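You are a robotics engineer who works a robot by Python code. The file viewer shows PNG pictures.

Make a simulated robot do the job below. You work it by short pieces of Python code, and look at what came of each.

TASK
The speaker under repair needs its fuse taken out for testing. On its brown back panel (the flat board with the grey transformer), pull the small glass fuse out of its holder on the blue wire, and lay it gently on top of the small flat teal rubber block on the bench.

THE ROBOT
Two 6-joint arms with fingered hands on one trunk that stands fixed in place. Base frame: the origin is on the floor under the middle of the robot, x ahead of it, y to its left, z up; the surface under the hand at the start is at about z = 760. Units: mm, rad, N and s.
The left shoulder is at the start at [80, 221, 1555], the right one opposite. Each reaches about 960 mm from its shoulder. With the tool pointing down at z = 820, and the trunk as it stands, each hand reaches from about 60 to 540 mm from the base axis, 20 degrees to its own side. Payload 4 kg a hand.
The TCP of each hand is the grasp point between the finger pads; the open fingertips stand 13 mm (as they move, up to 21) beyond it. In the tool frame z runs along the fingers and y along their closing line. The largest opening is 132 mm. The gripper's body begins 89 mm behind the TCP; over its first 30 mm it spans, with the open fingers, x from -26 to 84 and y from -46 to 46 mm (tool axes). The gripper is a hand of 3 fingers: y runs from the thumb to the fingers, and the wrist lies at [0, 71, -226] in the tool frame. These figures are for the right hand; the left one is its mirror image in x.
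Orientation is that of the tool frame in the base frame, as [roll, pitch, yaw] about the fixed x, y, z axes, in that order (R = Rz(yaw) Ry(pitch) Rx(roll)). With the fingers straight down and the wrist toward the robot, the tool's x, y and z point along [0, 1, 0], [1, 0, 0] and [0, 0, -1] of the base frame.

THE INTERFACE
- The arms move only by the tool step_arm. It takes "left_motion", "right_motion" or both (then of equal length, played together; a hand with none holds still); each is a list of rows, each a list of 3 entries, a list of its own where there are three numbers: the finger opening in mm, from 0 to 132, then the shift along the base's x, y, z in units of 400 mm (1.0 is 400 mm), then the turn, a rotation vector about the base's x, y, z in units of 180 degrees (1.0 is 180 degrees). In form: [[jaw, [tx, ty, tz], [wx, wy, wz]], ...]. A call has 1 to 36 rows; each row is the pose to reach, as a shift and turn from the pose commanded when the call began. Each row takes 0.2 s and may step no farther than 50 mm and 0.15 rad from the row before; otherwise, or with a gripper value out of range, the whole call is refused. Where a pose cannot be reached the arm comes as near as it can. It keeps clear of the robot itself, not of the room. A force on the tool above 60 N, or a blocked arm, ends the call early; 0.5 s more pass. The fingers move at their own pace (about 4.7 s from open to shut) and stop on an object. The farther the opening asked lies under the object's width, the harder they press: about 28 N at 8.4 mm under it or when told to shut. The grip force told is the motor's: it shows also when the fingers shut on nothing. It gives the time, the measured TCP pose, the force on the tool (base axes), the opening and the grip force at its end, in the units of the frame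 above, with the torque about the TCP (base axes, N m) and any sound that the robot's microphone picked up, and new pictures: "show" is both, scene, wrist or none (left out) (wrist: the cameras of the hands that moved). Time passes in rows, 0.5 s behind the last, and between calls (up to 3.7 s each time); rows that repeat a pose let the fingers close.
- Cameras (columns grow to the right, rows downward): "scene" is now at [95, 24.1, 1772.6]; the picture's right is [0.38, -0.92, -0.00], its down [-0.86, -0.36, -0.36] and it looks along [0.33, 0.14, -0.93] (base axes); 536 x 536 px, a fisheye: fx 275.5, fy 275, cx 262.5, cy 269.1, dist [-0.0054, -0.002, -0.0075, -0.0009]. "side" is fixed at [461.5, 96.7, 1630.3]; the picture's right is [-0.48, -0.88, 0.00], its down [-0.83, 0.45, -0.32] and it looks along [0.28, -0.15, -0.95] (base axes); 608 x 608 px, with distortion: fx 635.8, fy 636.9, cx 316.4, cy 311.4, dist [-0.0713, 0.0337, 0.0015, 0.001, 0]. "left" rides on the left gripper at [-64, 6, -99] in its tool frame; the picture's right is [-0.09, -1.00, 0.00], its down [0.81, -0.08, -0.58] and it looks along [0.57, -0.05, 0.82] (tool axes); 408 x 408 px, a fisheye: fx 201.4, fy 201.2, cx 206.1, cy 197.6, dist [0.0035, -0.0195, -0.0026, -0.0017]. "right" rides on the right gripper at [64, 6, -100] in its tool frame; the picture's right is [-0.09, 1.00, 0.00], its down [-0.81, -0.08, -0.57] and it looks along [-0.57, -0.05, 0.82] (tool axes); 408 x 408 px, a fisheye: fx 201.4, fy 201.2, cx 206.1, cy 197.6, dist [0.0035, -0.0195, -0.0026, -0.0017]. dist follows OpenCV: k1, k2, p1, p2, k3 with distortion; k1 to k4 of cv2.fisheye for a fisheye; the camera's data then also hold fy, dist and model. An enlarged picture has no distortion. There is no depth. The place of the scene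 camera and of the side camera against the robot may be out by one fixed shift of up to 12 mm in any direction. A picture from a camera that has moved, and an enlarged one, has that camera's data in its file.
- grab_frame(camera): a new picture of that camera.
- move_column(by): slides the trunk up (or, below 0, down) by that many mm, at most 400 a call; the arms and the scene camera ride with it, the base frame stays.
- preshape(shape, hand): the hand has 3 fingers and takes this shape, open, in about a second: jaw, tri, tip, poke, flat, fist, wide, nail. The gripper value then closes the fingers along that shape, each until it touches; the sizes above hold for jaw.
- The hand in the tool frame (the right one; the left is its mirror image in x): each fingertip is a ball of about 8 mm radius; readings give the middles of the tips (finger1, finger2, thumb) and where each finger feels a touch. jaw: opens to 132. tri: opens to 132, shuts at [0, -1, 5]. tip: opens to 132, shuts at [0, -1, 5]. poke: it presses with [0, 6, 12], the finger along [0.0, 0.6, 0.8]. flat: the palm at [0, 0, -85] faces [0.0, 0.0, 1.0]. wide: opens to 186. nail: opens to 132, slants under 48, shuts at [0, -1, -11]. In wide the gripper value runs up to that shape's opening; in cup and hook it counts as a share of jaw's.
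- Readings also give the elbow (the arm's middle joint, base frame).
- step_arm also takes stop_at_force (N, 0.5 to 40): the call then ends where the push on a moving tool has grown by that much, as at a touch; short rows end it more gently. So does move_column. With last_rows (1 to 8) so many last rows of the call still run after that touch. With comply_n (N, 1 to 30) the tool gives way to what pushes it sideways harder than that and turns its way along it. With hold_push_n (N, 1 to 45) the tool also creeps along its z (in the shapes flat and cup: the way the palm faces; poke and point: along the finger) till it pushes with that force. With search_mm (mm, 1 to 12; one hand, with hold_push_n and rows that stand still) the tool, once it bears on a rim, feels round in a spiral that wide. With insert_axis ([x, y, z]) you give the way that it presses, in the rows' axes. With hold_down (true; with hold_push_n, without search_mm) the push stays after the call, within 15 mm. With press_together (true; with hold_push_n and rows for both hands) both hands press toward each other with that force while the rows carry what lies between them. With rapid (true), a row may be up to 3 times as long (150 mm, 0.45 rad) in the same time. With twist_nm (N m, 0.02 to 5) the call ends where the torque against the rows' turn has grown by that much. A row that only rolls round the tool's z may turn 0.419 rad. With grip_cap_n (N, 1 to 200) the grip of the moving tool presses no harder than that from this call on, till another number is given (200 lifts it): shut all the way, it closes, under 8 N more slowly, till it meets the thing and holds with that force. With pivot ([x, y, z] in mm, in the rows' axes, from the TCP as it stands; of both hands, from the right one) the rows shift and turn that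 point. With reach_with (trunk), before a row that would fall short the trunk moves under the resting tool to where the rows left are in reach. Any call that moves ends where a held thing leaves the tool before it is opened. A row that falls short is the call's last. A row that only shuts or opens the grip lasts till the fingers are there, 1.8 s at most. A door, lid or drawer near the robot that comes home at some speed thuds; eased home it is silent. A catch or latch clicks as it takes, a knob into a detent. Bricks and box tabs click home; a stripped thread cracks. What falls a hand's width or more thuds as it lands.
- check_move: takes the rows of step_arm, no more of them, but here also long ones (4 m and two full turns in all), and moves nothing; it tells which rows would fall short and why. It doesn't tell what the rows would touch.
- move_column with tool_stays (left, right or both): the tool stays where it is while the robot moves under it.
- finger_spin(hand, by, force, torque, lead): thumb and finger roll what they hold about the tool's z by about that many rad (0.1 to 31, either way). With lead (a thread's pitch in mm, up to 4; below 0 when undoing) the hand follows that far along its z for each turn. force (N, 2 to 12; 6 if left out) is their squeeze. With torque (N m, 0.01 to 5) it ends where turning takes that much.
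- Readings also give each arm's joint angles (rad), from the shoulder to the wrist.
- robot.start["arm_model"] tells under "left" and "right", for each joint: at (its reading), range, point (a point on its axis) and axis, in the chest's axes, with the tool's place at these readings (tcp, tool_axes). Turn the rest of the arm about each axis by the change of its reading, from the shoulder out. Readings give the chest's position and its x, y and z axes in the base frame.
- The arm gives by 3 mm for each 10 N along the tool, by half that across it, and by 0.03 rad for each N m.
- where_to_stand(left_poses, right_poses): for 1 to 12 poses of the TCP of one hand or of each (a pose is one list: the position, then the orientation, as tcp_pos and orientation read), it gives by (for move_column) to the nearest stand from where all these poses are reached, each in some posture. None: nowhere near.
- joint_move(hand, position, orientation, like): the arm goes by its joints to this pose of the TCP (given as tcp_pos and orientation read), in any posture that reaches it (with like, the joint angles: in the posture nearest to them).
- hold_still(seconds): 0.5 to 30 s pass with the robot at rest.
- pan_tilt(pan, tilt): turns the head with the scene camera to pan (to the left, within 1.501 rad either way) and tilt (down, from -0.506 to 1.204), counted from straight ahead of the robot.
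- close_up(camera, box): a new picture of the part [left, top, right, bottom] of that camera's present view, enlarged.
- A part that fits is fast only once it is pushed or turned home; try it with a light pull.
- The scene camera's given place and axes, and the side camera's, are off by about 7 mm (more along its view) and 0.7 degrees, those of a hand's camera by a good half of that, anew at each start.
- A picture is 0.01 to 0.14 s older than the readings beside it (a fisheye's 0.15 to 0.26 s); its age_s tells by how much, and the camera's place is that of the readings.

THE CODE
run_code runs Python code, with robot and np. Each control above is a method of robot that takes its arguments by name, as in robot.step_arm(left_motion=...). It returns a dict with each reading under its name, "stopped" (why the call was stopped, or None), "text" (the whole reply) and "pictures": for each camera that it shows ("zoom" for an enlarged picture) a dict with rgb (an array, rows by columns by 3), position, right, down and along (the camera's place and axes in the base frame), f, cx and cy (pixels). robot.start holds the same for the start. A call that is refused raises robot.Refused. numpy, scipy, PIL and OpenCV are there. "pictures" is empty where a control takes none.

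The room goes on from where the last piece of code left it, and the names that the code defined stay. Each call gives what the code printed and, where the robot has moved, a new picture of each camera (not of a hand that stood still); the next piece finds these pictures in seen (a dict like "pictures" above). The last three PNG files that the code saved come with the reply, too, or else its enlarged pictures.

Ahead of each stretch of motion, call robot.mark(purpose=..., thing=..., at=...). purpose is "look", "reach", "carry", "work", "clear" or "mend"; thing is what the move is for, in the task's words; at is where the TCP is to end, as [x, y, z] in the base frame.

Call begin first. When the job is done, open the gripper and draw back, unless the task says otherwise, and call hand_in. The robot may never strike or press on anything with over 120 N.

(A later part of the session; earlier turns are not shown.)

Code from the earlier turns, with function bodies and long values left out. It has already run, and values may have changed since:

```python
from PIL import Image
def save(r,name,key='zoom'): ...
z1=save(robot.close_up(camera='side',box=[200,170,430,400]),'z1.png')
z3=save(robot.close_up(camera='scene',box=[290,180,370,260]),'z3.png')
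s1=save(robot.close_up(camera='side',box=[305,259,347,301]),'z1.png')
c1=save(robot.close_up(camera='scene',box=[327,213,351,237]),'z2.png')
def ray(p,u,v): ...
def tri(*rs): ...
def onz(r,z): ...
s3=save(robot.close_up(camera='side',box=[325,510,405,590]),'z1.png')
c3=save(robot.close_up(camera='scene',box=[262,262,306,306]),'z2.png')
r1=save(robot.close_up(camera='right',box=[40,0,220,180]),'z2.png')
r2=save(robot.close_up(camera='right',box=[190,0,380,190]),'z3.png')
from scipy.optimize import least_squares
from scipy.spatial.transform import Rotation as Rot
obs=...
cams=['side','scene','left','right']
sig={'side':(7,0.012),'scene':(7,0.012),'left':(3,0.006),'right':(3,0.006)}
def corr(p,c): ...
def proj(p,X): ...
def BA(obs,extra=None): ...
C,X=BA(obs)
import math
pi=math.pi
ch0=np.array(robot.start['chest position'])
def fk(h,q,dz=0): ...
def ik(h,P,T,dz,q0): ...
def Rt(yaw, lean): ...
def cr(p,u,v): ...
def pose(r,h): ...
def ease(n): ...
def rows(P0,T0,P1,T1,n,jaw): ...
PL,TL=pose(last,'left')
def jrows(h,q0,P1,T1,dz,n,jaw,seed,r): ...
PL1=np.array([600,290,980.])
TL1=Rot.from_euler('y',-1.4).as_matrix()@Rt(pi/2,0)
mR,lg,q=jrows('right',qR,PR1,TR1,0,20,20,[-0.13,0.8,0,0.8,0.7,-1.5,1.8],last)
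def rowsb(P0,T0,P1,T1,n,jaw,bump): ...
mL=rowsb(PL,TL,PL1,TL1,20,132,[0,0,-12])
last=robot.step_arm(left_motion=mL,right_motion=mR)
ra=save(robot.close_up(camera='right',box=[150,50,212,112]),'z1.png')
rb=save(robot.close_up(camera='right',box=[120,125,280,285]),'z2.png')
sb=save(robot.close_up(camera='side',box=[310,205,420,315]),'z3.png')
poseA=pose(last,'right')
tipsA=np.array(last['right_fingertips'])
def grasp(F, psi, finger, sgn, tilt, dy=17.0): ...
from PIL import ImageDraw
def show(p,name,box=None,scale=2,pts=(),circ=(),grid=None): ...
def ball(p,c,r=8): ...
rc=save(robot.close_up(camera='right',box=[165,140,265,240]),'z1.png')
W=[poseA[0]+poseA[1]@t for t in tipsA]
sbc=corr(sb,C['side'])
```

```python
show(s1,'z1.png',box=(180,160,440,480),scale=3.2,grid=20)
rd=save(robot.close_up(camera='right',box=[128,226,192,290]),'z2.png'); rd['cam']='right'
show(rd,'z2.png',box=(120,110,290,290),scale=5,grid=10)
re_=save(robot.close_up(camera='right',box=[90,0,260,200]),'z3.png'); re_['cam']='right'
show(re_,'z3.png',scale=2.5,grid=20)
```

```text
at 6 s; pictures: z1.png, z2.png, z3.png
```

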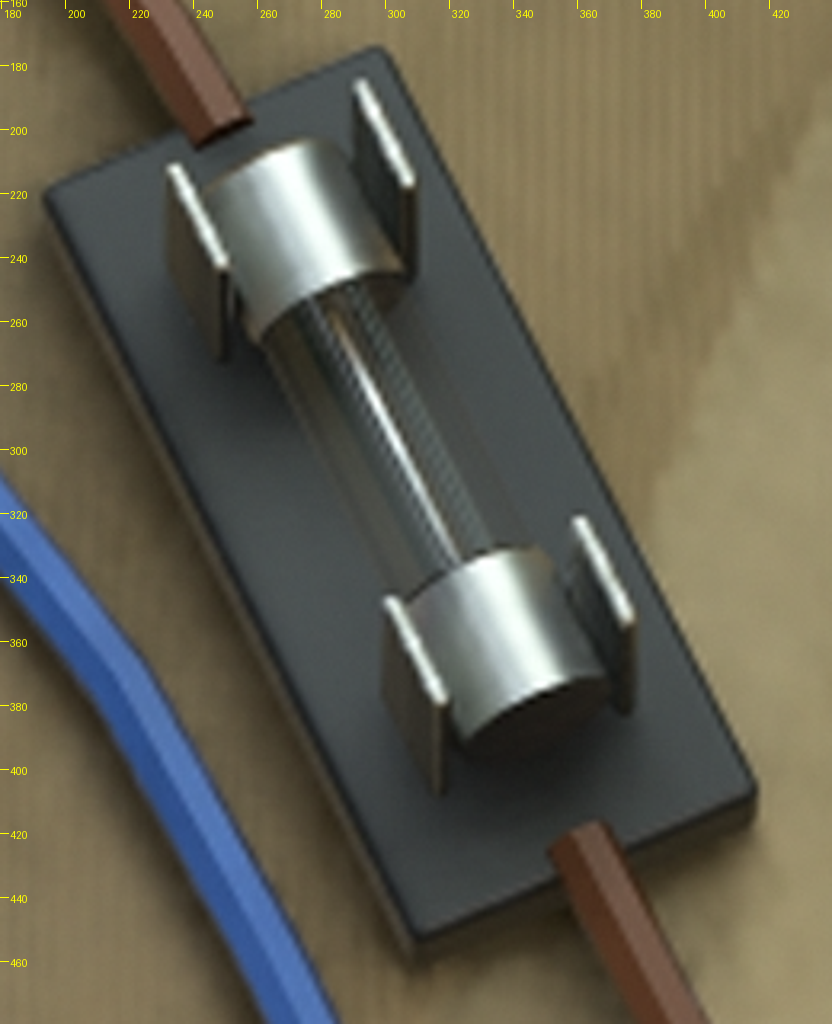

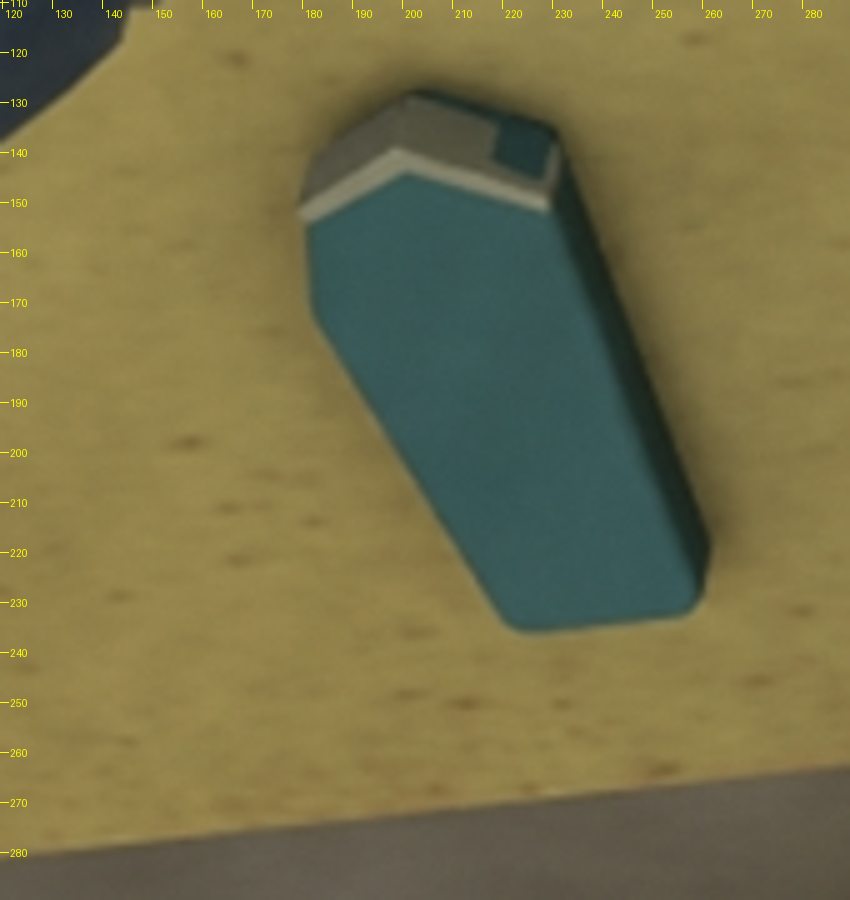

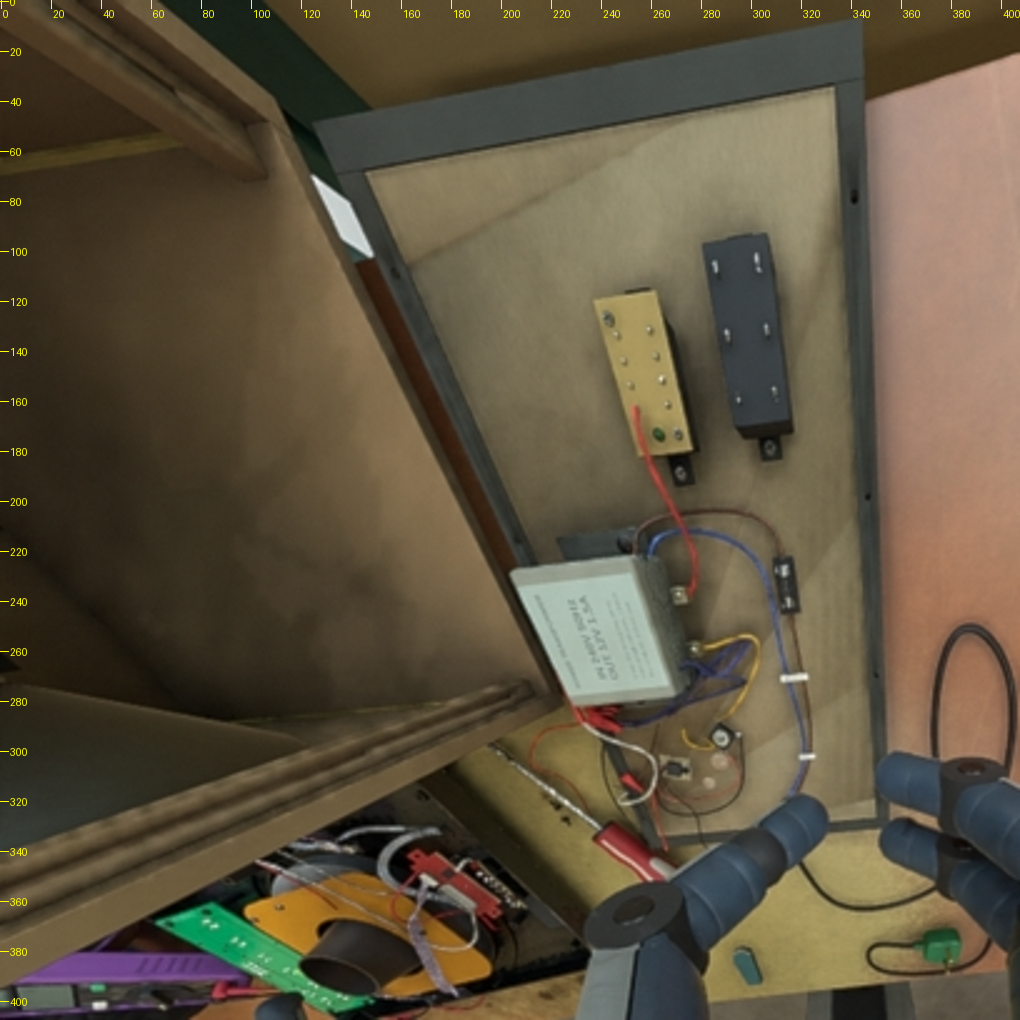

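```python
obs['capfar']=[(s1,272,233),(c1,299.5,240),(ra,213.3,209.5)]
obs['capnear']=[(s1,339,362),(c1,291,261),(ra,222.3,275.5)]
obs['cFL']=[(s1,241.5,227),(ra,198.8,208.2)]
obs['cFR']=[(s1,299.5,201),(ra,223,205.2)]
obs['cNL']=[(s1,309.5,362.3),(ra,210.1,279.5)]
obs['cNR']=[(s1,368.5,337.5),(ra,233.7,276.9)]
obs['pFL']=[(s1,192,219),(ra,188.7,182)]
obs['pFR']=[(s1,299,172.5),(ra,232.3,177)]
obs['pNR']=[(s1,417,407),(ra,248.8,297.3)]
obs['pNL']=[(s1,310,453.5),(ra,208,302.5)]
obs['screw'].append((re_,307.3,178.3))
obs['screw2'].append((re_,242.5,127))
obs['h4'].append((re_,341,78)); obs['h3'].append((ra,392.5,52)); obs['h2'].append((re_,349.7,269.5))
obs['tie1'].append((re_,317,270.5))
obs['tie2']=[(z1,410,462),(z3,268,422),(rc,95.5,65)]
obs['btip'].append((rd,201,144)); obs['bR'].append((rd,229.5,152))
obs['bL']=[(s3,186,192),(rd,181,154.5)]
obs['bL2']=[(s3,199,266),(rd,182.3,173),(c3,254,248)]
obs['spot']=[(s3,132,140),(rd,167,121.3)]
obs['spot2']=[(s3,163,449),(rd,157,198)]
obs['blkNR']=[(z1,309,176),(re_,316,166)]
obs['blkNL']=[(z1,267,192),(re_,293,170)]
obs['tf1']=[(rc,283,104),(sb,371.5,238)]
obs['tf2']=[(rc,285.5,233),(sb,420,327)]
obs['tth']=[(rc,88,190),(sb,267,341)]
def extra(C,X):
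    return np.r_[X['tf1']-W[0],X['tf2']-W[1],X['tth']-W[2]]/0.7
C,X=BA(obs,extra)
def vert(p,top,uv):  # height of a vertical edge from its 3D top to its foot in the picture
    q=corr(p,C[p['cam']]); s=least_squares(lambda h:proj(q,top-[0,0,h[0]])-uv,[3.]); return s.x[0].round(2),s.fun.round(1)
print('clip',vert(s1,onz(cr(s1,317,378),X['cNL'][2]),[316,407]),vert(s1,onz(cr(s1,376,353),X['cNR'][2]),[375,382.5]))
print('plate',vert(s1,X['pNL'],[309,464]),vert(s1,X['pNR'],[416,418]))
print('block',vert(rd,onz(cr(rd,198.5,139),X['btip'][2]),[201,127.5]))
```

```text
side [-3.334  1.936 -8.771 -0.001 -0.007  0.005]
scene [ 2.043 12.585  3.39  -0.006 -0.007 -0.   ]
left [ 0.115 -0.509 -5.515  0.004  0.009 -0.004]
right [-1.663  2.656  0.542  0.015 -0.004  0.003]
capfar [759.4 -65.4 779.9] [0.7 0.7 1.6] [(1.6, 1.4), (0.2, -0.2), (-0.2, -0.2)]
capnear [744.3 -64.4 780.1] [0.7 0.7 1.6] [(-1.4, -0.6), (-0.6, -0.3), (0.6, 0.1)]
screw [810.7 -70.3 773.4] [1.3 0.9 2.7] [(-0.6, 0.6), (1.0, -0.1), (0.3, 0.1)]
grommet [595.9 -19.2 777.3] [1.4 1.2 3.1] [(0.3, -0.3), (-0.6, -0.0)]
tie1 [702.3 -57.8 775. ] [1.1 0.9 2.4] [(-0.4, 0.2), (0.4, -0.0), (0.7, 0.2)]
screw2 [853.2 -17.8 795.5] [1.6 1.1 3. ] [(0.1, 0.3), (-0.2, -0.9), (0.8, -0.1)]
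trafo [706.7  48.2 775.3] [1.7 1.2 3.5] [(0.0, -0.0), (-0.0, -0.0)]
h1 [ 603.6 -104.4  776.8] [1.  0.9 1.8] [(-0.1, -1.4), (-0.5, 0.4), (-0.9, 0.1)]
h2 [ 693.8 -110.6  777. ] [0.8 0.7 1.9] [(-0.5, -0.9), (-0.2, 1.2), (0.1, -0.1), (0.6, 1.3)]
h3 [ 783.3 -116.6  777.7] [0.6 0.5 1.9] [(0.8, -2.8), (-0.5, 1.7), (-0.1, -0.3), (-0.3, -0.1)]
h4 [ 873.4 -122.2  776.6] [1.2 0.8 2.2] [(-0.2, -0.3), (-0.0, -0.1), (0.1, 0.1), (0.2, 0.4)]
iron [ 692.1 -284.9  819.3] [1.5 1.7 4.4] [(-0.2, 0.4), (0.1, -0.4), (0.1, 0.6)]
sock [ 827.3 -340.2  790.2] [2.7 2.5 5.2] [(-0.0, 0.0), (0.0, 0.1)]
wire [544.5  43.4 757.1] [1.7 1.6 2.6] [(0.0, -0.2), (-0.6, 0.2), (-0.1, -0.1)]
sc1 [633.4 166.2 763.4] [2.  1.8 4.4] [(0.5, -0.0), (0.4, -0.4), (0.1, 0.7)]
sc2 [618.9 164.7 761. ] [2.  1.8 4.1] [(0.2, 0.2), (0.1, -0.2), (-0.2, 0.1)]
btip [434.7  67.4 762.7] [2.  1.7 2.1] [(-0.9, 0.2), (1.8, 0.5), (0.5, 0.3), (-0.2, -0.1)]
bR [427.8  57.7 762.6] [2.  1.7 2.2] [(-0.1, -0.9), (-0.6, 0.8), (-0.3, -0.4), (-0.2, 0.2)]
fp [469.2 189.2 792.6] [2.2 2.  2.6] [(-0.0, -0.1), (-0.0, -0.5), (-0.3, -0.0)]
cFL [760.2 -62.2 783.9] [0.7 0.7 1.7] [(0.6, 0.2), (-0.1, -0.1)]
cFR [759.8 -68.6 784.1] [0.7 0.7 1.7] [(0.9, 0.2), (-0.1, -0.1)]
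cNL [744.1 -61.2 784.1] [0.7 0.7 1.6] [(0.9, 0.2), (-0.1, -0.1)]
cNR [743.7 -67.7 784. ] [0.7 0.7 1.6] [(1.0, 0.2), (-0.2, -0.1)]
pFL [766.4 -59.9 775.3] [0.7 0.7 1.8] [(0.5, 0.2), (-0.1, -0.0)]
pFR [765.5 -71.7 775.7] [0.7 0.7 1.8] [(-0.0, -0.0), (0.0, 0.0)]
pNR [737.8 -69.9 775.4] [0.7 0.7 1.7] [(-0.7, -0.1), (0.1, 0.1)]
pNL [738.5 -58.1 775.6] [0.7 0.7 1.7] [(0.1, 0.0), (-0.0, -0.0)]
tie2 [647.5 -54.1 775.1] [0.9 0.9 1.6] [(-0.5, 0.3), (0.3, -0.1), (0.3, 0.0)]
bL [429.6  77.4 762.5] [2.1 1.8 2.2] [(-0.1, -0.0), (0.1, 0.0)]
bL2 [417.4  81.4 761.2] [2.2 1.8 2.3] [(1.1, 2.9), (-0.4, -0.6), (1.1, -3.4)]
spot [441.5  81.3 754.8] [2.1 1.8 2.2] [(0.2, 0.0), (-0.1, -0.0)]
spot2 [394.6 101.5 754.2] [2.3 2.  2.4] [(-0.8, -0.0), (0.5, 0.2)]
blkNR [815.6 -84.3 789. ] [1.6 1.  4.1] [(-0.2, -0.1), (0.3, 0.2)]
blkNL [815.3 -57.9 795.6] [1.4 1.  3.4] [(-0.0, -0.0), (0.0, 0.0)]
tf1 [ 702.1 -106.2  943.8] [0.5 0.4 0.6] [(0.1, 0.0), (-0.1, -0.2)]
tf2 [ 679.  -104.8  943.7] [0.5 0.5 0.6] [(-0.1, -0.1), (0.2, 0.7)]
tth [692.2 -74.6 943.5] [0.5 0.5 0.6] [(0.1, 0.2), (-0.1, -0.4)]
clip (np.float64(8.17), array([0.6, 0. ])) (np.float64(8.26), array([0.1, 0. ]))
plate (np.float64(3.01), array([0.9, 0. ])) (np.float64(3.14), array([-0.2, -0. ]))
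block (np.float64(5.81), array([0.5, 0.1]))
at 6 s; pictures: none, as the robot has not moved
```

```python
F=(X['capfar']+X['capnear'])/2; psi=-0.064
for dz in (-210,-230,-250,-280):
  for tilt,eps in ((0.06,0),(0.06,0.04),(0.03,0.05)):
    P,T,o=grasp(F+[0,0,3],psi+eps,2,-1,tilt)
    a=ik('right',P,T,dz,[-0.13,0.6,0,1.2,0.3,-1.0,2.7]); b=ik('right',P+[0,0,40],T,dz,a[0])
    print(dz,tilt,eps,o.round(1),a[0].round(2),round(a[1],1),b[0].round(2),round(b[1],1))
blk=np.array([onz(cr(s3,u,v),762.5) for u,v in [(214,123),(288,134),(432,447),(345,500),(199,266),(181,185)]]); print(blk.round(1))
P2,T2,o=grasp([405,69,768],-pi/2,2,1,0.4); print(o,Rot.from_matrix(T2).as_euler('xyz'))
P2,T2,o=grasp([405,69,768],-pi/2,2,1,-0.4); print(o,Rot.from_matrix(T2).as_euler('xyz'))
# finger joints in the tool frame
def ontoolx(p,u,v,ps,x):
    o,d=cr(p,u,v); o=ps[1].T@(o-ps[0]); d=ps[1].T@d; return o+d*(x-o[0])/d[0]
print('f1 dip',ontoolx(rb,370,98,poseA,22.5),'thumb ip',ontoolx(rb,124,199,poseA,0),'thumb mcp',ontoolx(re_,252,363,poseA,12))
P,T,o=grasp(F+[0,0,3],psi+0.04,2,-1,0.06)
print(robot.where_to_stand(right_poses=[list(P)+list(Rot.from_matrix(T).as_euler('xyz'))])['text'])
```

```text
-210 0.06 0 [-11.8 -22.3  -0.8] [-0.19  0.78  0.    0.63  0.16 -0.73  2.99] 0.0 [-0.18  0.74  0.    0.82  0.16 -0.88  3.  ] 2.9
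-210 0.06 0.04 [-10.9 -22.8  -0.8] [-0.18  0.79  0.    0.62  0.2  -0.73  2.93] 0.0 [-0.18  0.74  0.    0.82  0.18 -0.88  2.97] 0.0
-210 0.03 0.05 [-10.7 -22.9  -0.1] [-0.19  0.8   0.    0.6   0.17 -0.73  2.93] 0.0 [-0.19  0.75  0.    0.81  0.15 -0.89  2.97] 0.0
-230 0.06 0 [-11.8 -22.3  -0.8] [-0.19  0.76  0.    0.74  0.16 -0.81  3.  ] 1.1 [-0.18  0.73  0.    0.89  0.16 -0.94  3.  ] 4.6
-230 0.06 0.04 [-10.9 -22.8  -0.8] [-0.18  0.76  0.    0.73  0.19 -0.81  2.95] 0.0 [-0.18  0.74  0.    0.89  0.17 -0.95  2.98] 0.0
-230 0.03 0.05 [-10.7 -22.9  -0.1] [-0.19  0.77  0.    0.72  0.16 -0.82  2.95] 0.0 [-0.19  0.74  0.    0.88  0.14 -0.95  2.98] 0.0
-250 0.06 0 [-11.8 -22.3  -0.8] [-0.18  0.74  0.    0.82  0.16 -0.88  3.  ] 2.9 [-0.18  0.73  0.    0.95  0.16 -1.    3.  ] 6.2
-250 0.06 0.04 [-10.9 -22.8  -0.8] [-0.18  0.74  0.    0.82  0.18 -0.88  2.97] 0.0 [-0.18  0.73  0.    0.95  0.16 -1.01  2.99] 0.0
-250 0.03 0.05 [-10.7 -22.9  -0.1] [-0.19  0.75  0.    0.81  0.15 -0.89  2.97] 0.0 [-0.19  0.74  0.    0.94  0.13 -1.01  2.99] 0.0
-280 0.06 0 [-11.8 -22.3  -0.8] [-0.18  0.73  0.    0.92  0.16 -0.97  3.  ] 5.4 [-0.18  0.74  0.    1.03  0.16 -1.08  3.  ] 8.5
-280 0.06 0.04 [-10.9 -22.8  -0.8] [-0.18  0.73  0.    0.92  0.16 -0.98  2.99] 0.0 [-0.18  0.74  0.    1.03  0.16 -1.09  3.  ] 1.0
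-280 0.03 0.05 [-10.7 -22.9  -0.1] [-0.19  0.74  0.    0.91  0.14 -0.98  2.99] 0.0 [-0.19  0.75  0.    1.02  0.13 -1.09  3.  ] 0.1
[[437.2  67.4 762.5]
 [429.4  56.9 762.5]
 [373.4  60.5 762.5]
 [373.2  77.9 762.5]
 [418.   81.4 762.5]
 [431.1  77.6 762.5]]
[ 21.012 -10.356   9.521] [ 2.975 -0.366  0.367]
[ 21.469 -10.356  -8.44 ] [-3.026  0.385  0.37 ]
f1 dip [ 22.5    28.435 -17.05 ] thumb ip [  0.    -27.411 -13.402] thumb mcp [ 12.    -44.717 -44.491]
by: -300.0
at 6 s; pictures: scene, side
```

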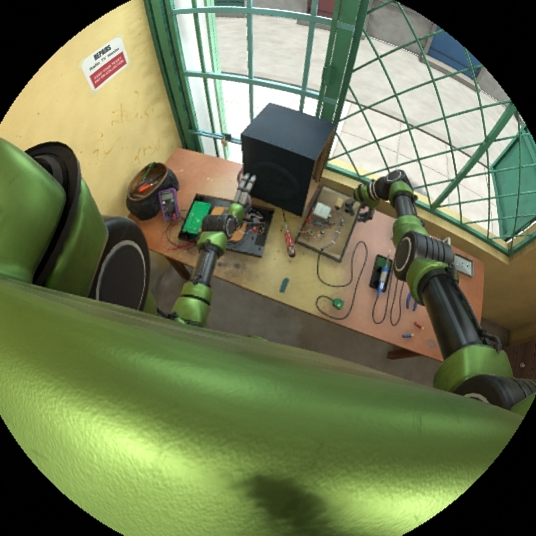

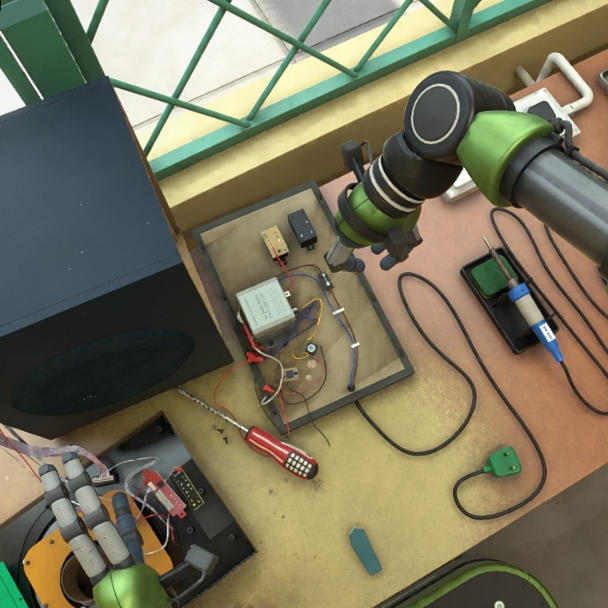

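```python
robot.mark(purpose='reach',thing='small glass fuse',at=P.round(1).tolist())
last=robot.move_column(by=-230,tool_stays='both')
print(last['text'])
DZ=last['chest position'][2]-ch0[2]
PR,TR=pose(last,'right')
for tilt,eps in ((0.06,0),(0.06,0.02),(0.06,0.04),(0.06,0.07),(0.06,0.1)):
    P,T,o=grasp(F+[0,0,3],psi+eps,2,-1,tilt)
    m=rows(PR,TR,P+[0,0,35],T,14,26)
    m+=[[26,((P+[0,0,h]-PR)/400).tolist(),m[-1][2]] for h in (25,15,5,0)]
    print(tilt,eps,robot.check_move(right_motion=m)['text'])
```

```text
time: 9.9
left_tcp_pos: [597.6, 287.4, 981.7]
left_orientation: [1.742, 0.001, 1.569]
left_contact_force: [0.6, -0.1, 0.8]
left_ft_torque: [0.02, 0.02, -0.01]
left_opening: 131.8
left_grasp_force: 0.1
left_shape: jaw
left_fingertips: [[-12.2, 73.0, 4.6], [11.7, 74.1, 5.1], [0.0, -75.7, 4.5]]
left_joint angles: [0.216, -0.106, 0.0, 2.211, 0.143, -1.414, -0.188]
left_elbow: [78.3, 217.9, 951.0]
right_tcp_pos: [690.8, -90.2, 949.3]
right_orientation: [3.135, 0.005, -0.065]
right_contact_force: [0.3, -0.4, 0.3]
right_ft_torque: [-0.04, 0.01, -0.02]
right_opening: 15.0
right_grasp_force: 0.1
right_shape: tip
right_fingertips: [[12.3, 15.0, 4.4], [-12.0, 14.5, 5.2], [0.1, -15.9, 4.2]]
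right_joint angles: [-0.101, 0.731, 0.0, 1.258, 0.702, -1.791, 1.967]
right_elbow: [357.1, -193.7, 1074.8]
trunk travel left (down, up): [-577.0, 263.0]
chest position: [3.6, 0.1, 1326.8]
chest axes: [[1.0, 0.0, -0.0028], [0.0, 1.0, -0.0004], [0.0028, 0.0004, 1.0]]
head pan, tilt: [0.391, 1.201]
0.06 0 every row is in reach
right fingertips at the last pose, as now bent (base frame): [[740.0, -86.0, 783.0], [734.0, -63.0, 784.0], [767.0, -66.0, 784.0]]
0.06 0.02 every row is in reach
right fingertips at the last pose, as now bent (base frame): [[741.0, -86.0, 783.0], [734.0, -64.0, 784.0], [767.0, -66.0, 784.0]]
0.06 0.04 every row is in reach
right fingertips at the last pose, as now bent (base frame): [[741.0, -87.0, 783.0], [733.0, -64.0, 784.0], [767.0, -66.0, 784.0]]
0.06 0.07 every row is in reach
right fingertips at the last pose, as now bent (base frame): [[742.0, -87.0, 783.0], [733.0, -64.0, 784.0], [767.0, -65.0, 784.0]]
0.06 0.1 every row is in reach
right fingertips at the last pose, as now bent (base frame): [[742.0, -87.0, 783.0], [733.0, -65.0, 784.0], [767.0, -65.0, 784.0]]
at 10 s; pictures: scene, side
```

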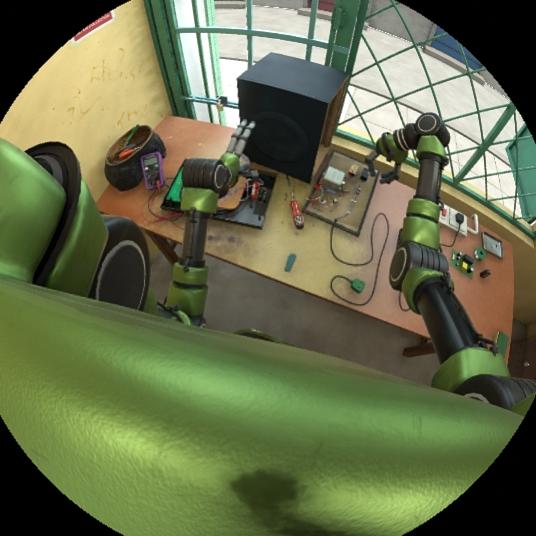

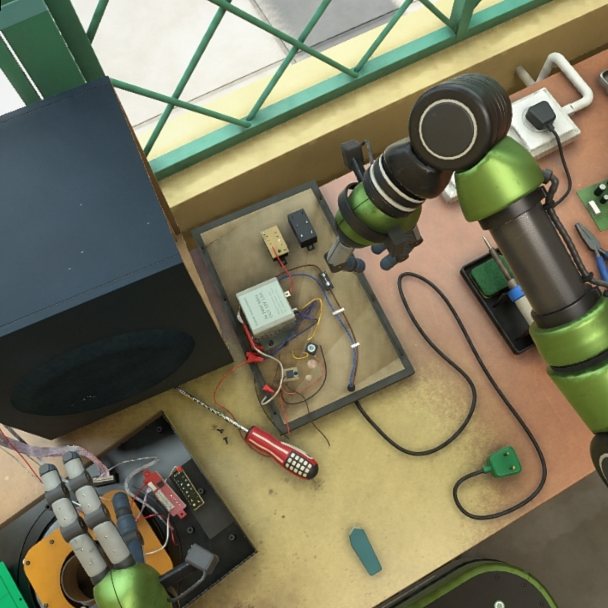

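```python
Pg,Tg,o=grasp(F+[0,0,3],psi+0.04,2,-1,0.06)
robot.mark(purpose='reach',thing='small glass fuse',at=Pg.round(1).tolist())
last=robot.step_arm(right_motion=rows(PR,TR,Pg+[0,0,25],Tg,13,25))
def brief(r):
    print('stopped:',r['stopped']); print('\n'.join(l for l in r['text'].split('\n') if not l.startswith(('left','chest axes','head','trunk'))))
brief(last); print(Pg,Rot.from_matrix(Tg).as_euler('xyz'))
poseB=pose(last,'right'); tipsB=np.array(last['right_fingertips'])
rf=save(robot.close_up(camera='right',box=[145,105,265,225]),'z1.png'); rf['cam']='right'
WB=[poseB[0]+poseB[1]@t for t in tipsB]
hn=['capfar','capnear','cFL','cFR','cNL','cNR','pFL','pFR','pNR','pNL']
q=corr(rf,C['right'])
show(rf,'z1.png',scale=2.5,circ=[ball(q,w) for w in WB],pts=[proj(q,X[n]) for n in hn],grid=20)
sc=save(robot.close_up(camera='side',box=[280,230,380,330]),'z2.png'); sc['cam']='side'
cc=save(robot.close_up(camera='scene',box=[330,165,380,215]),'z3.png'); cc['cam']='scene'
```

```text
stopped: None
time: 13.1
right_tcp_pos: [753.0, -69.2, 812.3]
right_orientation: [3.14, 0.064, -1.253]
right_contact_force: [-0.4, 1.0, 0.5]
right_ft_torque: [0.02, -0.01, -0.01]
right_opening: 24.4
right_grasp_force: 0.0
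right_shape: tip
right_fingertips: [[11.4, 20.2, 5.3], [-12.0, 19.6, 5.1], [-0.3, -21.2, 4.2]]
right_joint angles: [-0.187, 0.723, 0.0, 0.871, 0.169, -0.913, 2.974]
right_elbow: [352.5, -173.0, 1070.7]
right joints allow a turn about the tool's z of: [0.0, -0.873]
chest position: [3.5, 0.2, 1326.9]
[753.347 -70.988 787.297] [ 3.136  0.066 -1.252]
at 13 s; pictures: scene, right, side, z1.png, z2.png, z3.png
```

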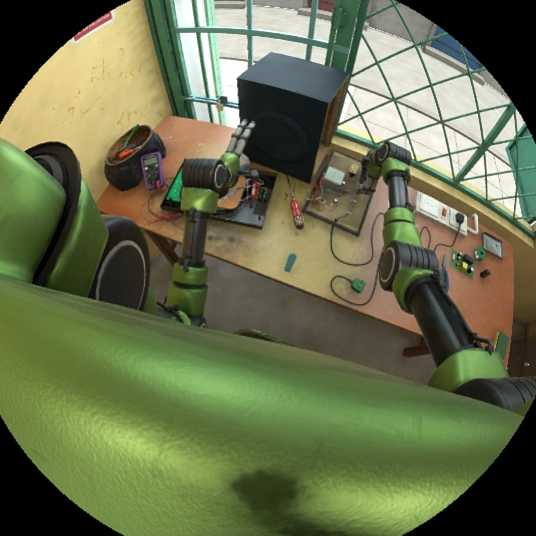

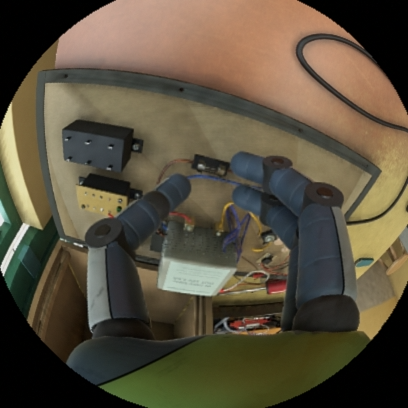

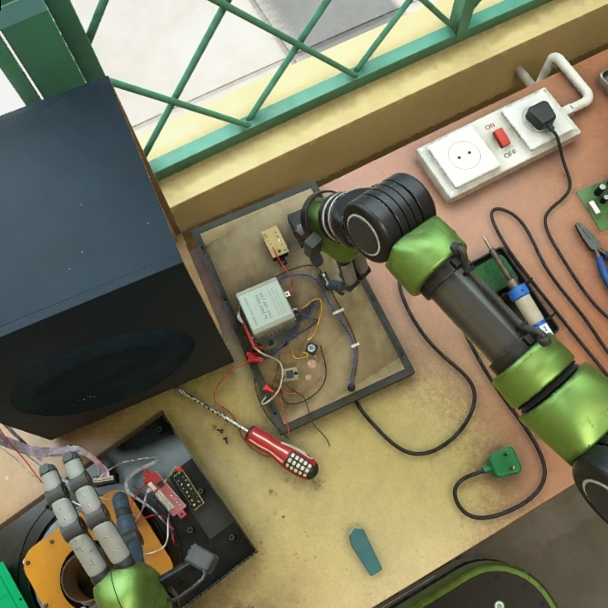

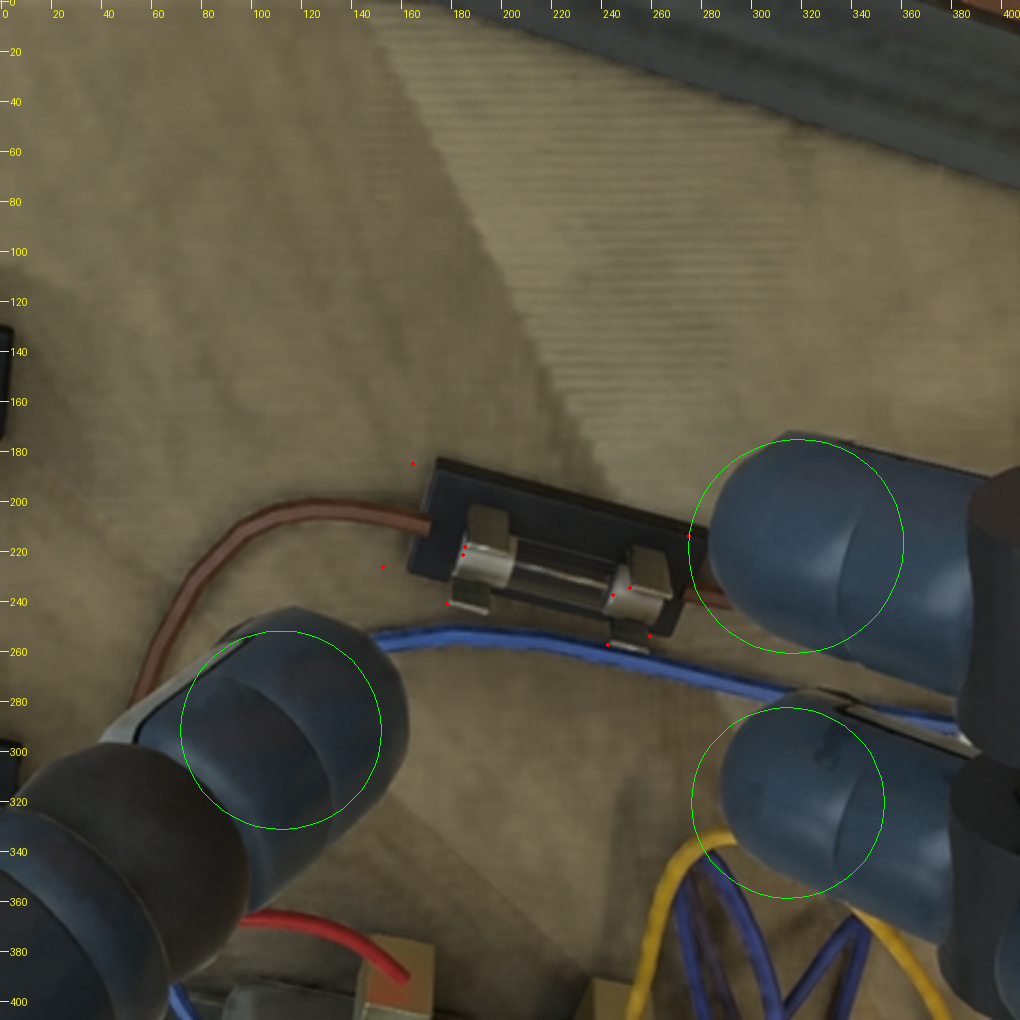

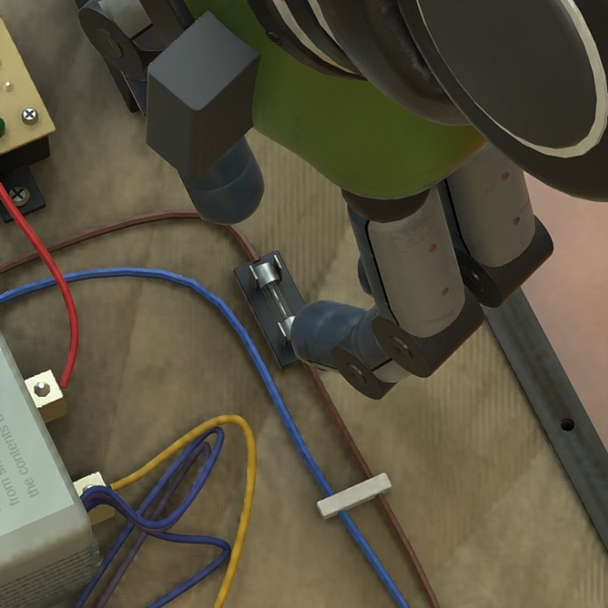

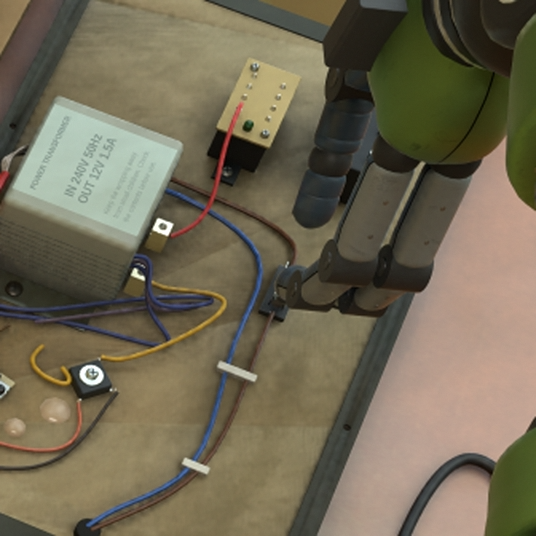

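```python
for p,ps in ((rc,poseA),(rf,poseB)):
    print(ps[1].T@(p['position']-ps[0]),ps[1].T@p['right'],ps[1].T@p['along'],p['f'],p['cx'],p['cy'])
print(W,WB)
rg=save(robot.close_up(camera='right',box=[174,132,242,200]),'z1.png'); rg['cam']='right'
show(rg,'z1.png',box=(80,100,360,290),scale=3.6,grid=20)
sd=save(robot.close_up(camera='side',box=[300,250,350,300]),'z2.png'); sd['cam']='side'
q=corr(sd,C['side'])
show(sd,'z2.png',scale=1.7,circ=[ball(q,w) for w in WB],pts=[proj(q,X[n]) for n in hn],grid=20)
rh=save(robot.close_up(camera='right',box=[50,55,330,335]),'z3.png'); rh['cam']='right'
q=corr(rh,C['right'])
show(rh,'z3.png',scale=2.5,pts=[proj(q,X[n]) for n in ('screw','screw2','h2','h3','h4','tie1','capfar')],grid=20)
```

```text
[  64.482    4.449 -100.397] [-0.094  0.996  0.   ] [-0.572 -0.054  0.818] 779.3 166.2 236.1
[  65.427    6.169 -100.38 ] [-0.091  0.996 -0.002] [-0.573 -0.051  0.818] 614.0 207.9 318.0
[array([ 702.276, -106.494,  943.938]), array([ 678.056, -104.422,  943.256]), array([692.109, -74.867, 943.995])] [array([737.253, -86.002, 806.314]), array([730.53 , -63.643, 808.009]), array([772.954, -62.036, 808.094])]
at 13 s; pictures: z1.png, z2.png, z3.png
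```

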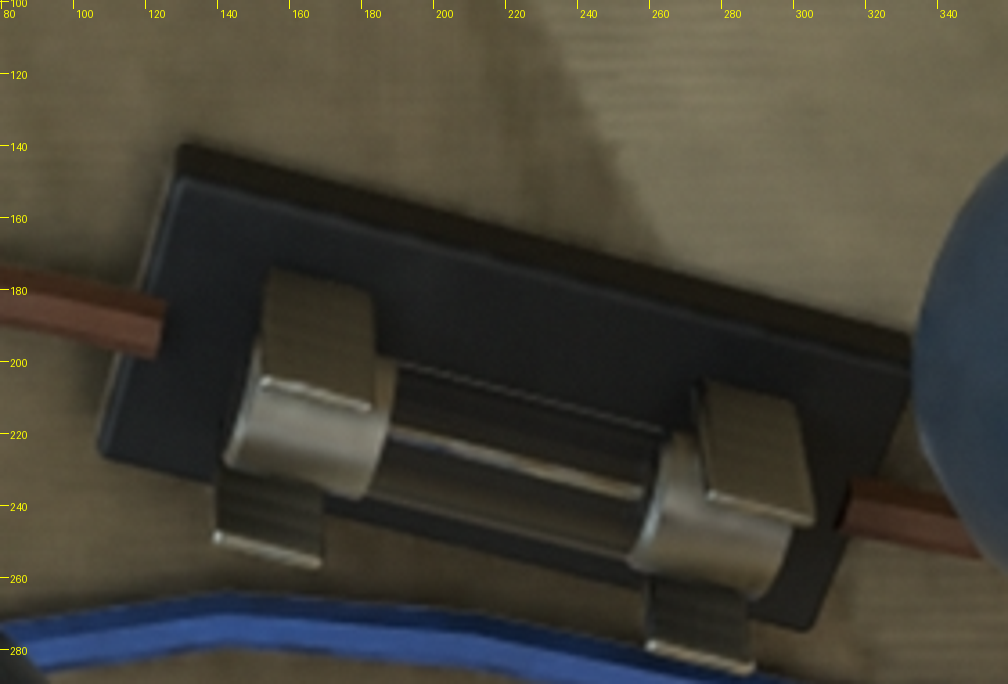

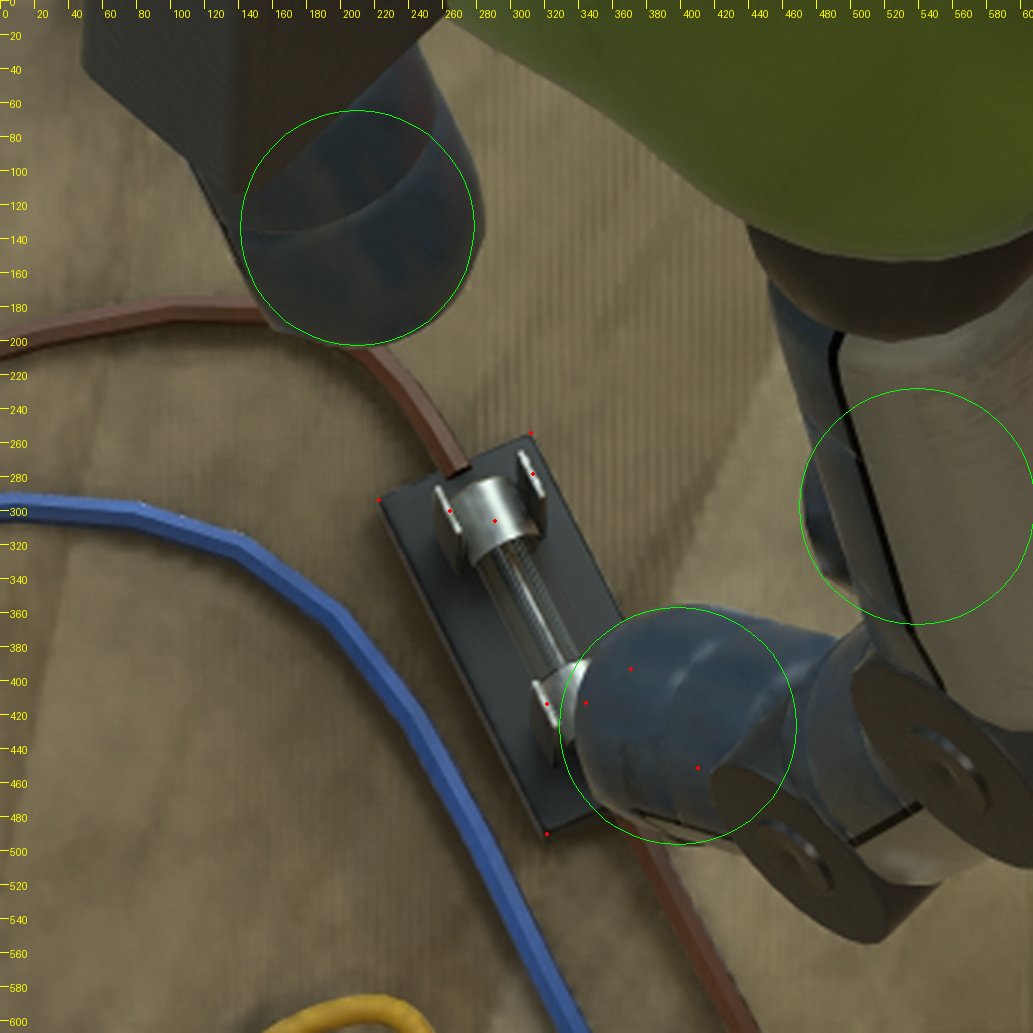

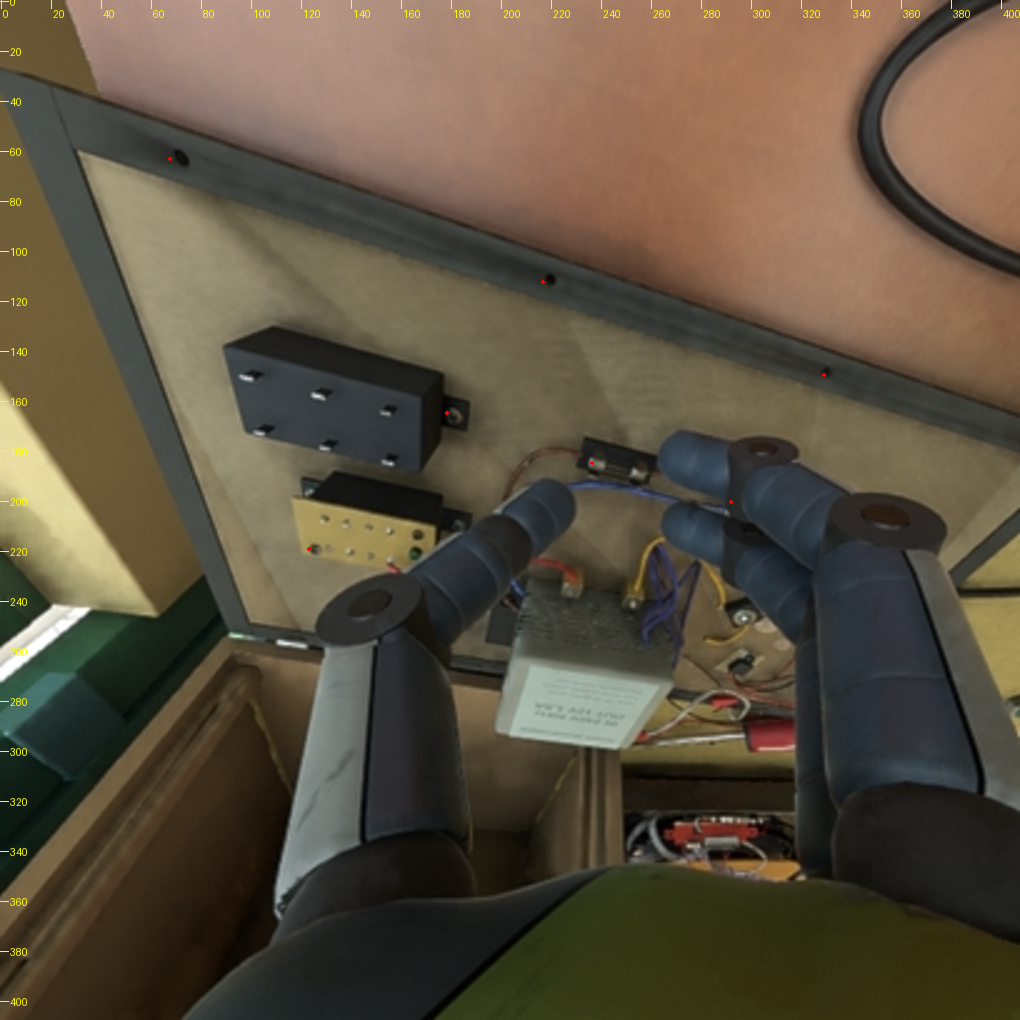

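```python
for p in (ra,rb,rc,rd,re_): p['pose']='A'
for p in (rf,rg,rh): p['pose']='B'
for p in (r1,r2): p['pose']='S'
for n,uv in dict(cFR=(167.3,209),cFL=(154,252.5),cNR=(290.7,241),cNL=(274,282),pFR=(128.5,149),pFL=(106,225.5),pNL=(304.5,275.5)).items(): obs[n].append((rg,*uv))
for n,uv in dict(h4=(71.5,62.5),h3=(219,111),h2=(329.5,148),screw=(181,165),screw2=(125,219)).items(): obs[n].append((rh,*uv))
obs['Bth']=[(rf,122.5,283),(sd,214,135)]
obs['Bf2']=[(rf,326,314),(sd,407,424)]
known={'A':{'tf1':W[0],'tf2':W[1],'tth':W[2]},'B':{'Bth':WB[2],'Bf2':WB[1]}}
from scipy.sparse import lil_matrix
def BA2(obs,known,Xi,verbose=()):
    names=list(obs); poses=sorted({p['pose'] for n in names for p,_,_ in obs[n] if 'pose' in p})
    X0=np.array([Xi[n] if n in Xi else tri(*[cr(*o) for o in obs[n]])[0] for n in names])
    k=24+9*len(poses)
    def un(x):
        return {c:x[6*i:6*i+6] for i,c in enumerate(cams)},{c:x[24+9*i:33+9*i] for i,c in enumerate(poses)},dict(zip(names,x[k:].reshape(-1,3)))
    def cam(p,Cc,Pp): return corr(p,Cc[p['cam']]+(Pp[p['pose']][:6] if 'pose' in p else 0))
    def res(x):
        Cc,Pp,Xx=un(x); r=[]; cache={}
        for c in cams: r+=list(Cc[c][:3]/sig[c][0])+list(Cc[c][3:]/sig[c][1])
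        for c in poses: r+=list(Pp[c][:3]/0.7)+list(Pp[c][3:6]/0.002)+list(Pp[c][6:]/0.7)
        for c in known:
            for n,w in known[c].items(): r+=list((Xx[n]-w-Pp[c][6:])/0.4)
        for n in names:
            for p,u,v in obs[n]:
                if id(p) not in cache: cache[id(p)]=cam(p,Cc,Pp)
                r+=list((proj(cache[id(p)],Xx[n])-[u,v])/max(1.0,p['f']/4000))
        return np.array(r)
    s=least_squares(res,np.r_[np.concatenate([C[c] for c in cams]),np.zeros(9*len(poses)),X0.ravel()],loss='soft_l1',x_scale='jac',max_nfev=60)
    Cc,Pp,Xx=un(s.x)
    for c in cams: print(c,Cc[c])
    for c in poses: print(c,Pp[c])
    for n in verbose: print(n,Xx[n].round(2),[tuple((proj(cam(p,Cc,Pp),Xx[n])-[u,v]).round(1).tolist()) for p,u,v in obs[n]])
    return Cc,Pp,Xx
C,PP,X=BA2(obs,known,X,hn+['Bth','Bf2','h3','h4','screw','btip','bR','bL','spot','spot2'])
cl=np.array([X[n] for n in ('cFL','cFR','cNL','cNR')]); pl=np.array([X[n] for n in ('pFL','pFR','pNL','pNR')])
ax=(cl[0]+cl[1]-cl[2]-cl[3])+(pl[0]+pl[1]-pl[2]-pl[3]); psi=math.atan2(ax[1],ax[0])
F=np.r_[cl.mean(0)[:2],(X['capfar'][2]+X['capnear'][2])/2]; print(F,psi,cl.mean(0),pl.mean(0))
Rf=Rot.from_euler('z',psi).as_matrix()
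print('thumb',Rf.T@(X['Bth']-F),'f2',Rf.T@(X['Bf2']-F))
print('by readings',[Rf.T@(w-F) for w in WB])
def fuse_lines(q,Fc,Rf):
    out=[]
    for a in (-10,-5,5,10): out.append([proj(q,Fc+Rf@[a,2.6*math.cos(t),2.6*math.sin(t)]) for t in np.linspace(0,2*pi,25)])
    return out
q=corr(rg,C['right']+PP['B'][:6])
show(rg,'z1.png',box=(80,100,360,290),scale=3.6,circ=fuse_lines(q,F,Rf),grid=20)
show(s1,'z2.png',box=(180,160,440,480),scale=3,circ=fuse_lines(corr(s1,C['side']),F,Rf),grid=20)
```

```text
side [-4.291  2.751 -8.224 -0.    -0.007  0.009]
scene [ 3.03  12.481  3.889 -0.004 -0.009  0.004]
left [-0.041 -0.15  -5.772  0.004  0.006 -0.002]
right [-2.306  3.174  0.463  0.015 -0.006  0.004]
A [ 0.504  0.012  0.263 -0.    -0.     0.001 -0.109  0.54   0.18 ]
B [-0.777  0.224  0.006  0.    -0.001  0.    -0.142 -0.621 -0.381]
S [ 0.011 -0.107 -0.241  0.001  0.    -0.     0.     0.     0.   ]
capfar [759.06 -65.05 780.99] [(1.1, 1.1), (0.2, -0.6), (-0.3, -0.3)]
capnear [743.96 -64.09 780.99] [(-1.0, -0.2), (-0.6, -0.4), (1.0, 0.2)]
cFL [759.76 -61.89 785.18] [(0.5, 0.0), (-0.2, 0.2), (-0.1, -0.0)]
cFR [759.38 -68.28 785.23] [(0.5, 0.1), (-0.2, -0.0), (-0.1, 0.0)]
cNL [743.88 -60.81 785.06] [(0.4, 0.3), (-0.1, -0.2), (0.0, 0.0)]
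cNR [743.41 -67.17 785.18] [(-0.2, -0.4), (-0.5, -0.1), (0.3, -0.1)]
pFL [765.92 -59.59 776.74] [(0.6, -0.1), (-0.2, 0.4), (-0.2, -0.1)]
pFR [765.03 -71.29 777.33] [(-0.5, -0.9), (-0.3, 0.4), (0.1, -0.2)]
pNR [737.46 -69.48 776.44] [(-0.7, -0.1), (0.3, 0.1)]
pNL [738.2  -57.7  776.69] [(-0.3, -0.1), (-0.0, -0.0), (0.1, -0.0)]
Bth [772.89 -62.64 807.23] [(0.0, 0.6), (0.8, -0.6)]
Bf2 [730.26 -64.45 807.86] [(-0.7, -0.0), (0.3, 0.9)]
h3 [ 782.94 -116.36  777.17] [(0.6, -1.9), (-0.9, 2.4), (-0.4, -0.4), (0.0, -0.4), (0.8, 0.9)]
h4 [ 873.14 -122.45  776.47] [(-0.3, 0.1), (-0.0, 0.2), (0.0, -0.0), (0.4, 0.1), (-0.2, -0.0)]
screw [810.07 -70.13 774.62] [(-0.5, 0.8), (1.1, -0.3), (0.3, 0.2), (-0.1, -0.1)]
btip [435.44  68.66 763.46] [(-0.5, 0.1), (1.9, 0.4), (0.6, 0.2), (-0.0, -0.1)]
bR [428.39  59.06 763.26] [(0.0, -0.4), (-0.8, 0.8), (-0.3, -0.2), (-0.2, 0.3)]
bL [430.41  78.7  763.27] [(-0.0, -0.0), (0.1, 0.0)]
spot [442.27  82.54 755.56] [(0.1, 0.0), (-0.2, -0.1)]
spot2 [395.54 102.84 755.05] [(-0.3, -0.0), (0.6, 0.2)]
[751.605 -64.538 780.989] -0.0675106928637404 [751.605 -64.538 785.162] [751.655 -64.515 776.802]
thumb [21.105  3.326 26.237] f2 [-21.3    -1.348  26.869]
by readings [array([-12.872, -22.383,  25.324]), array([-21.087,  -0.529,  27.02 ]), array([21.131,  3.936, 27.105])]
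at 13 s; pictures: z1.png, z2.png
```

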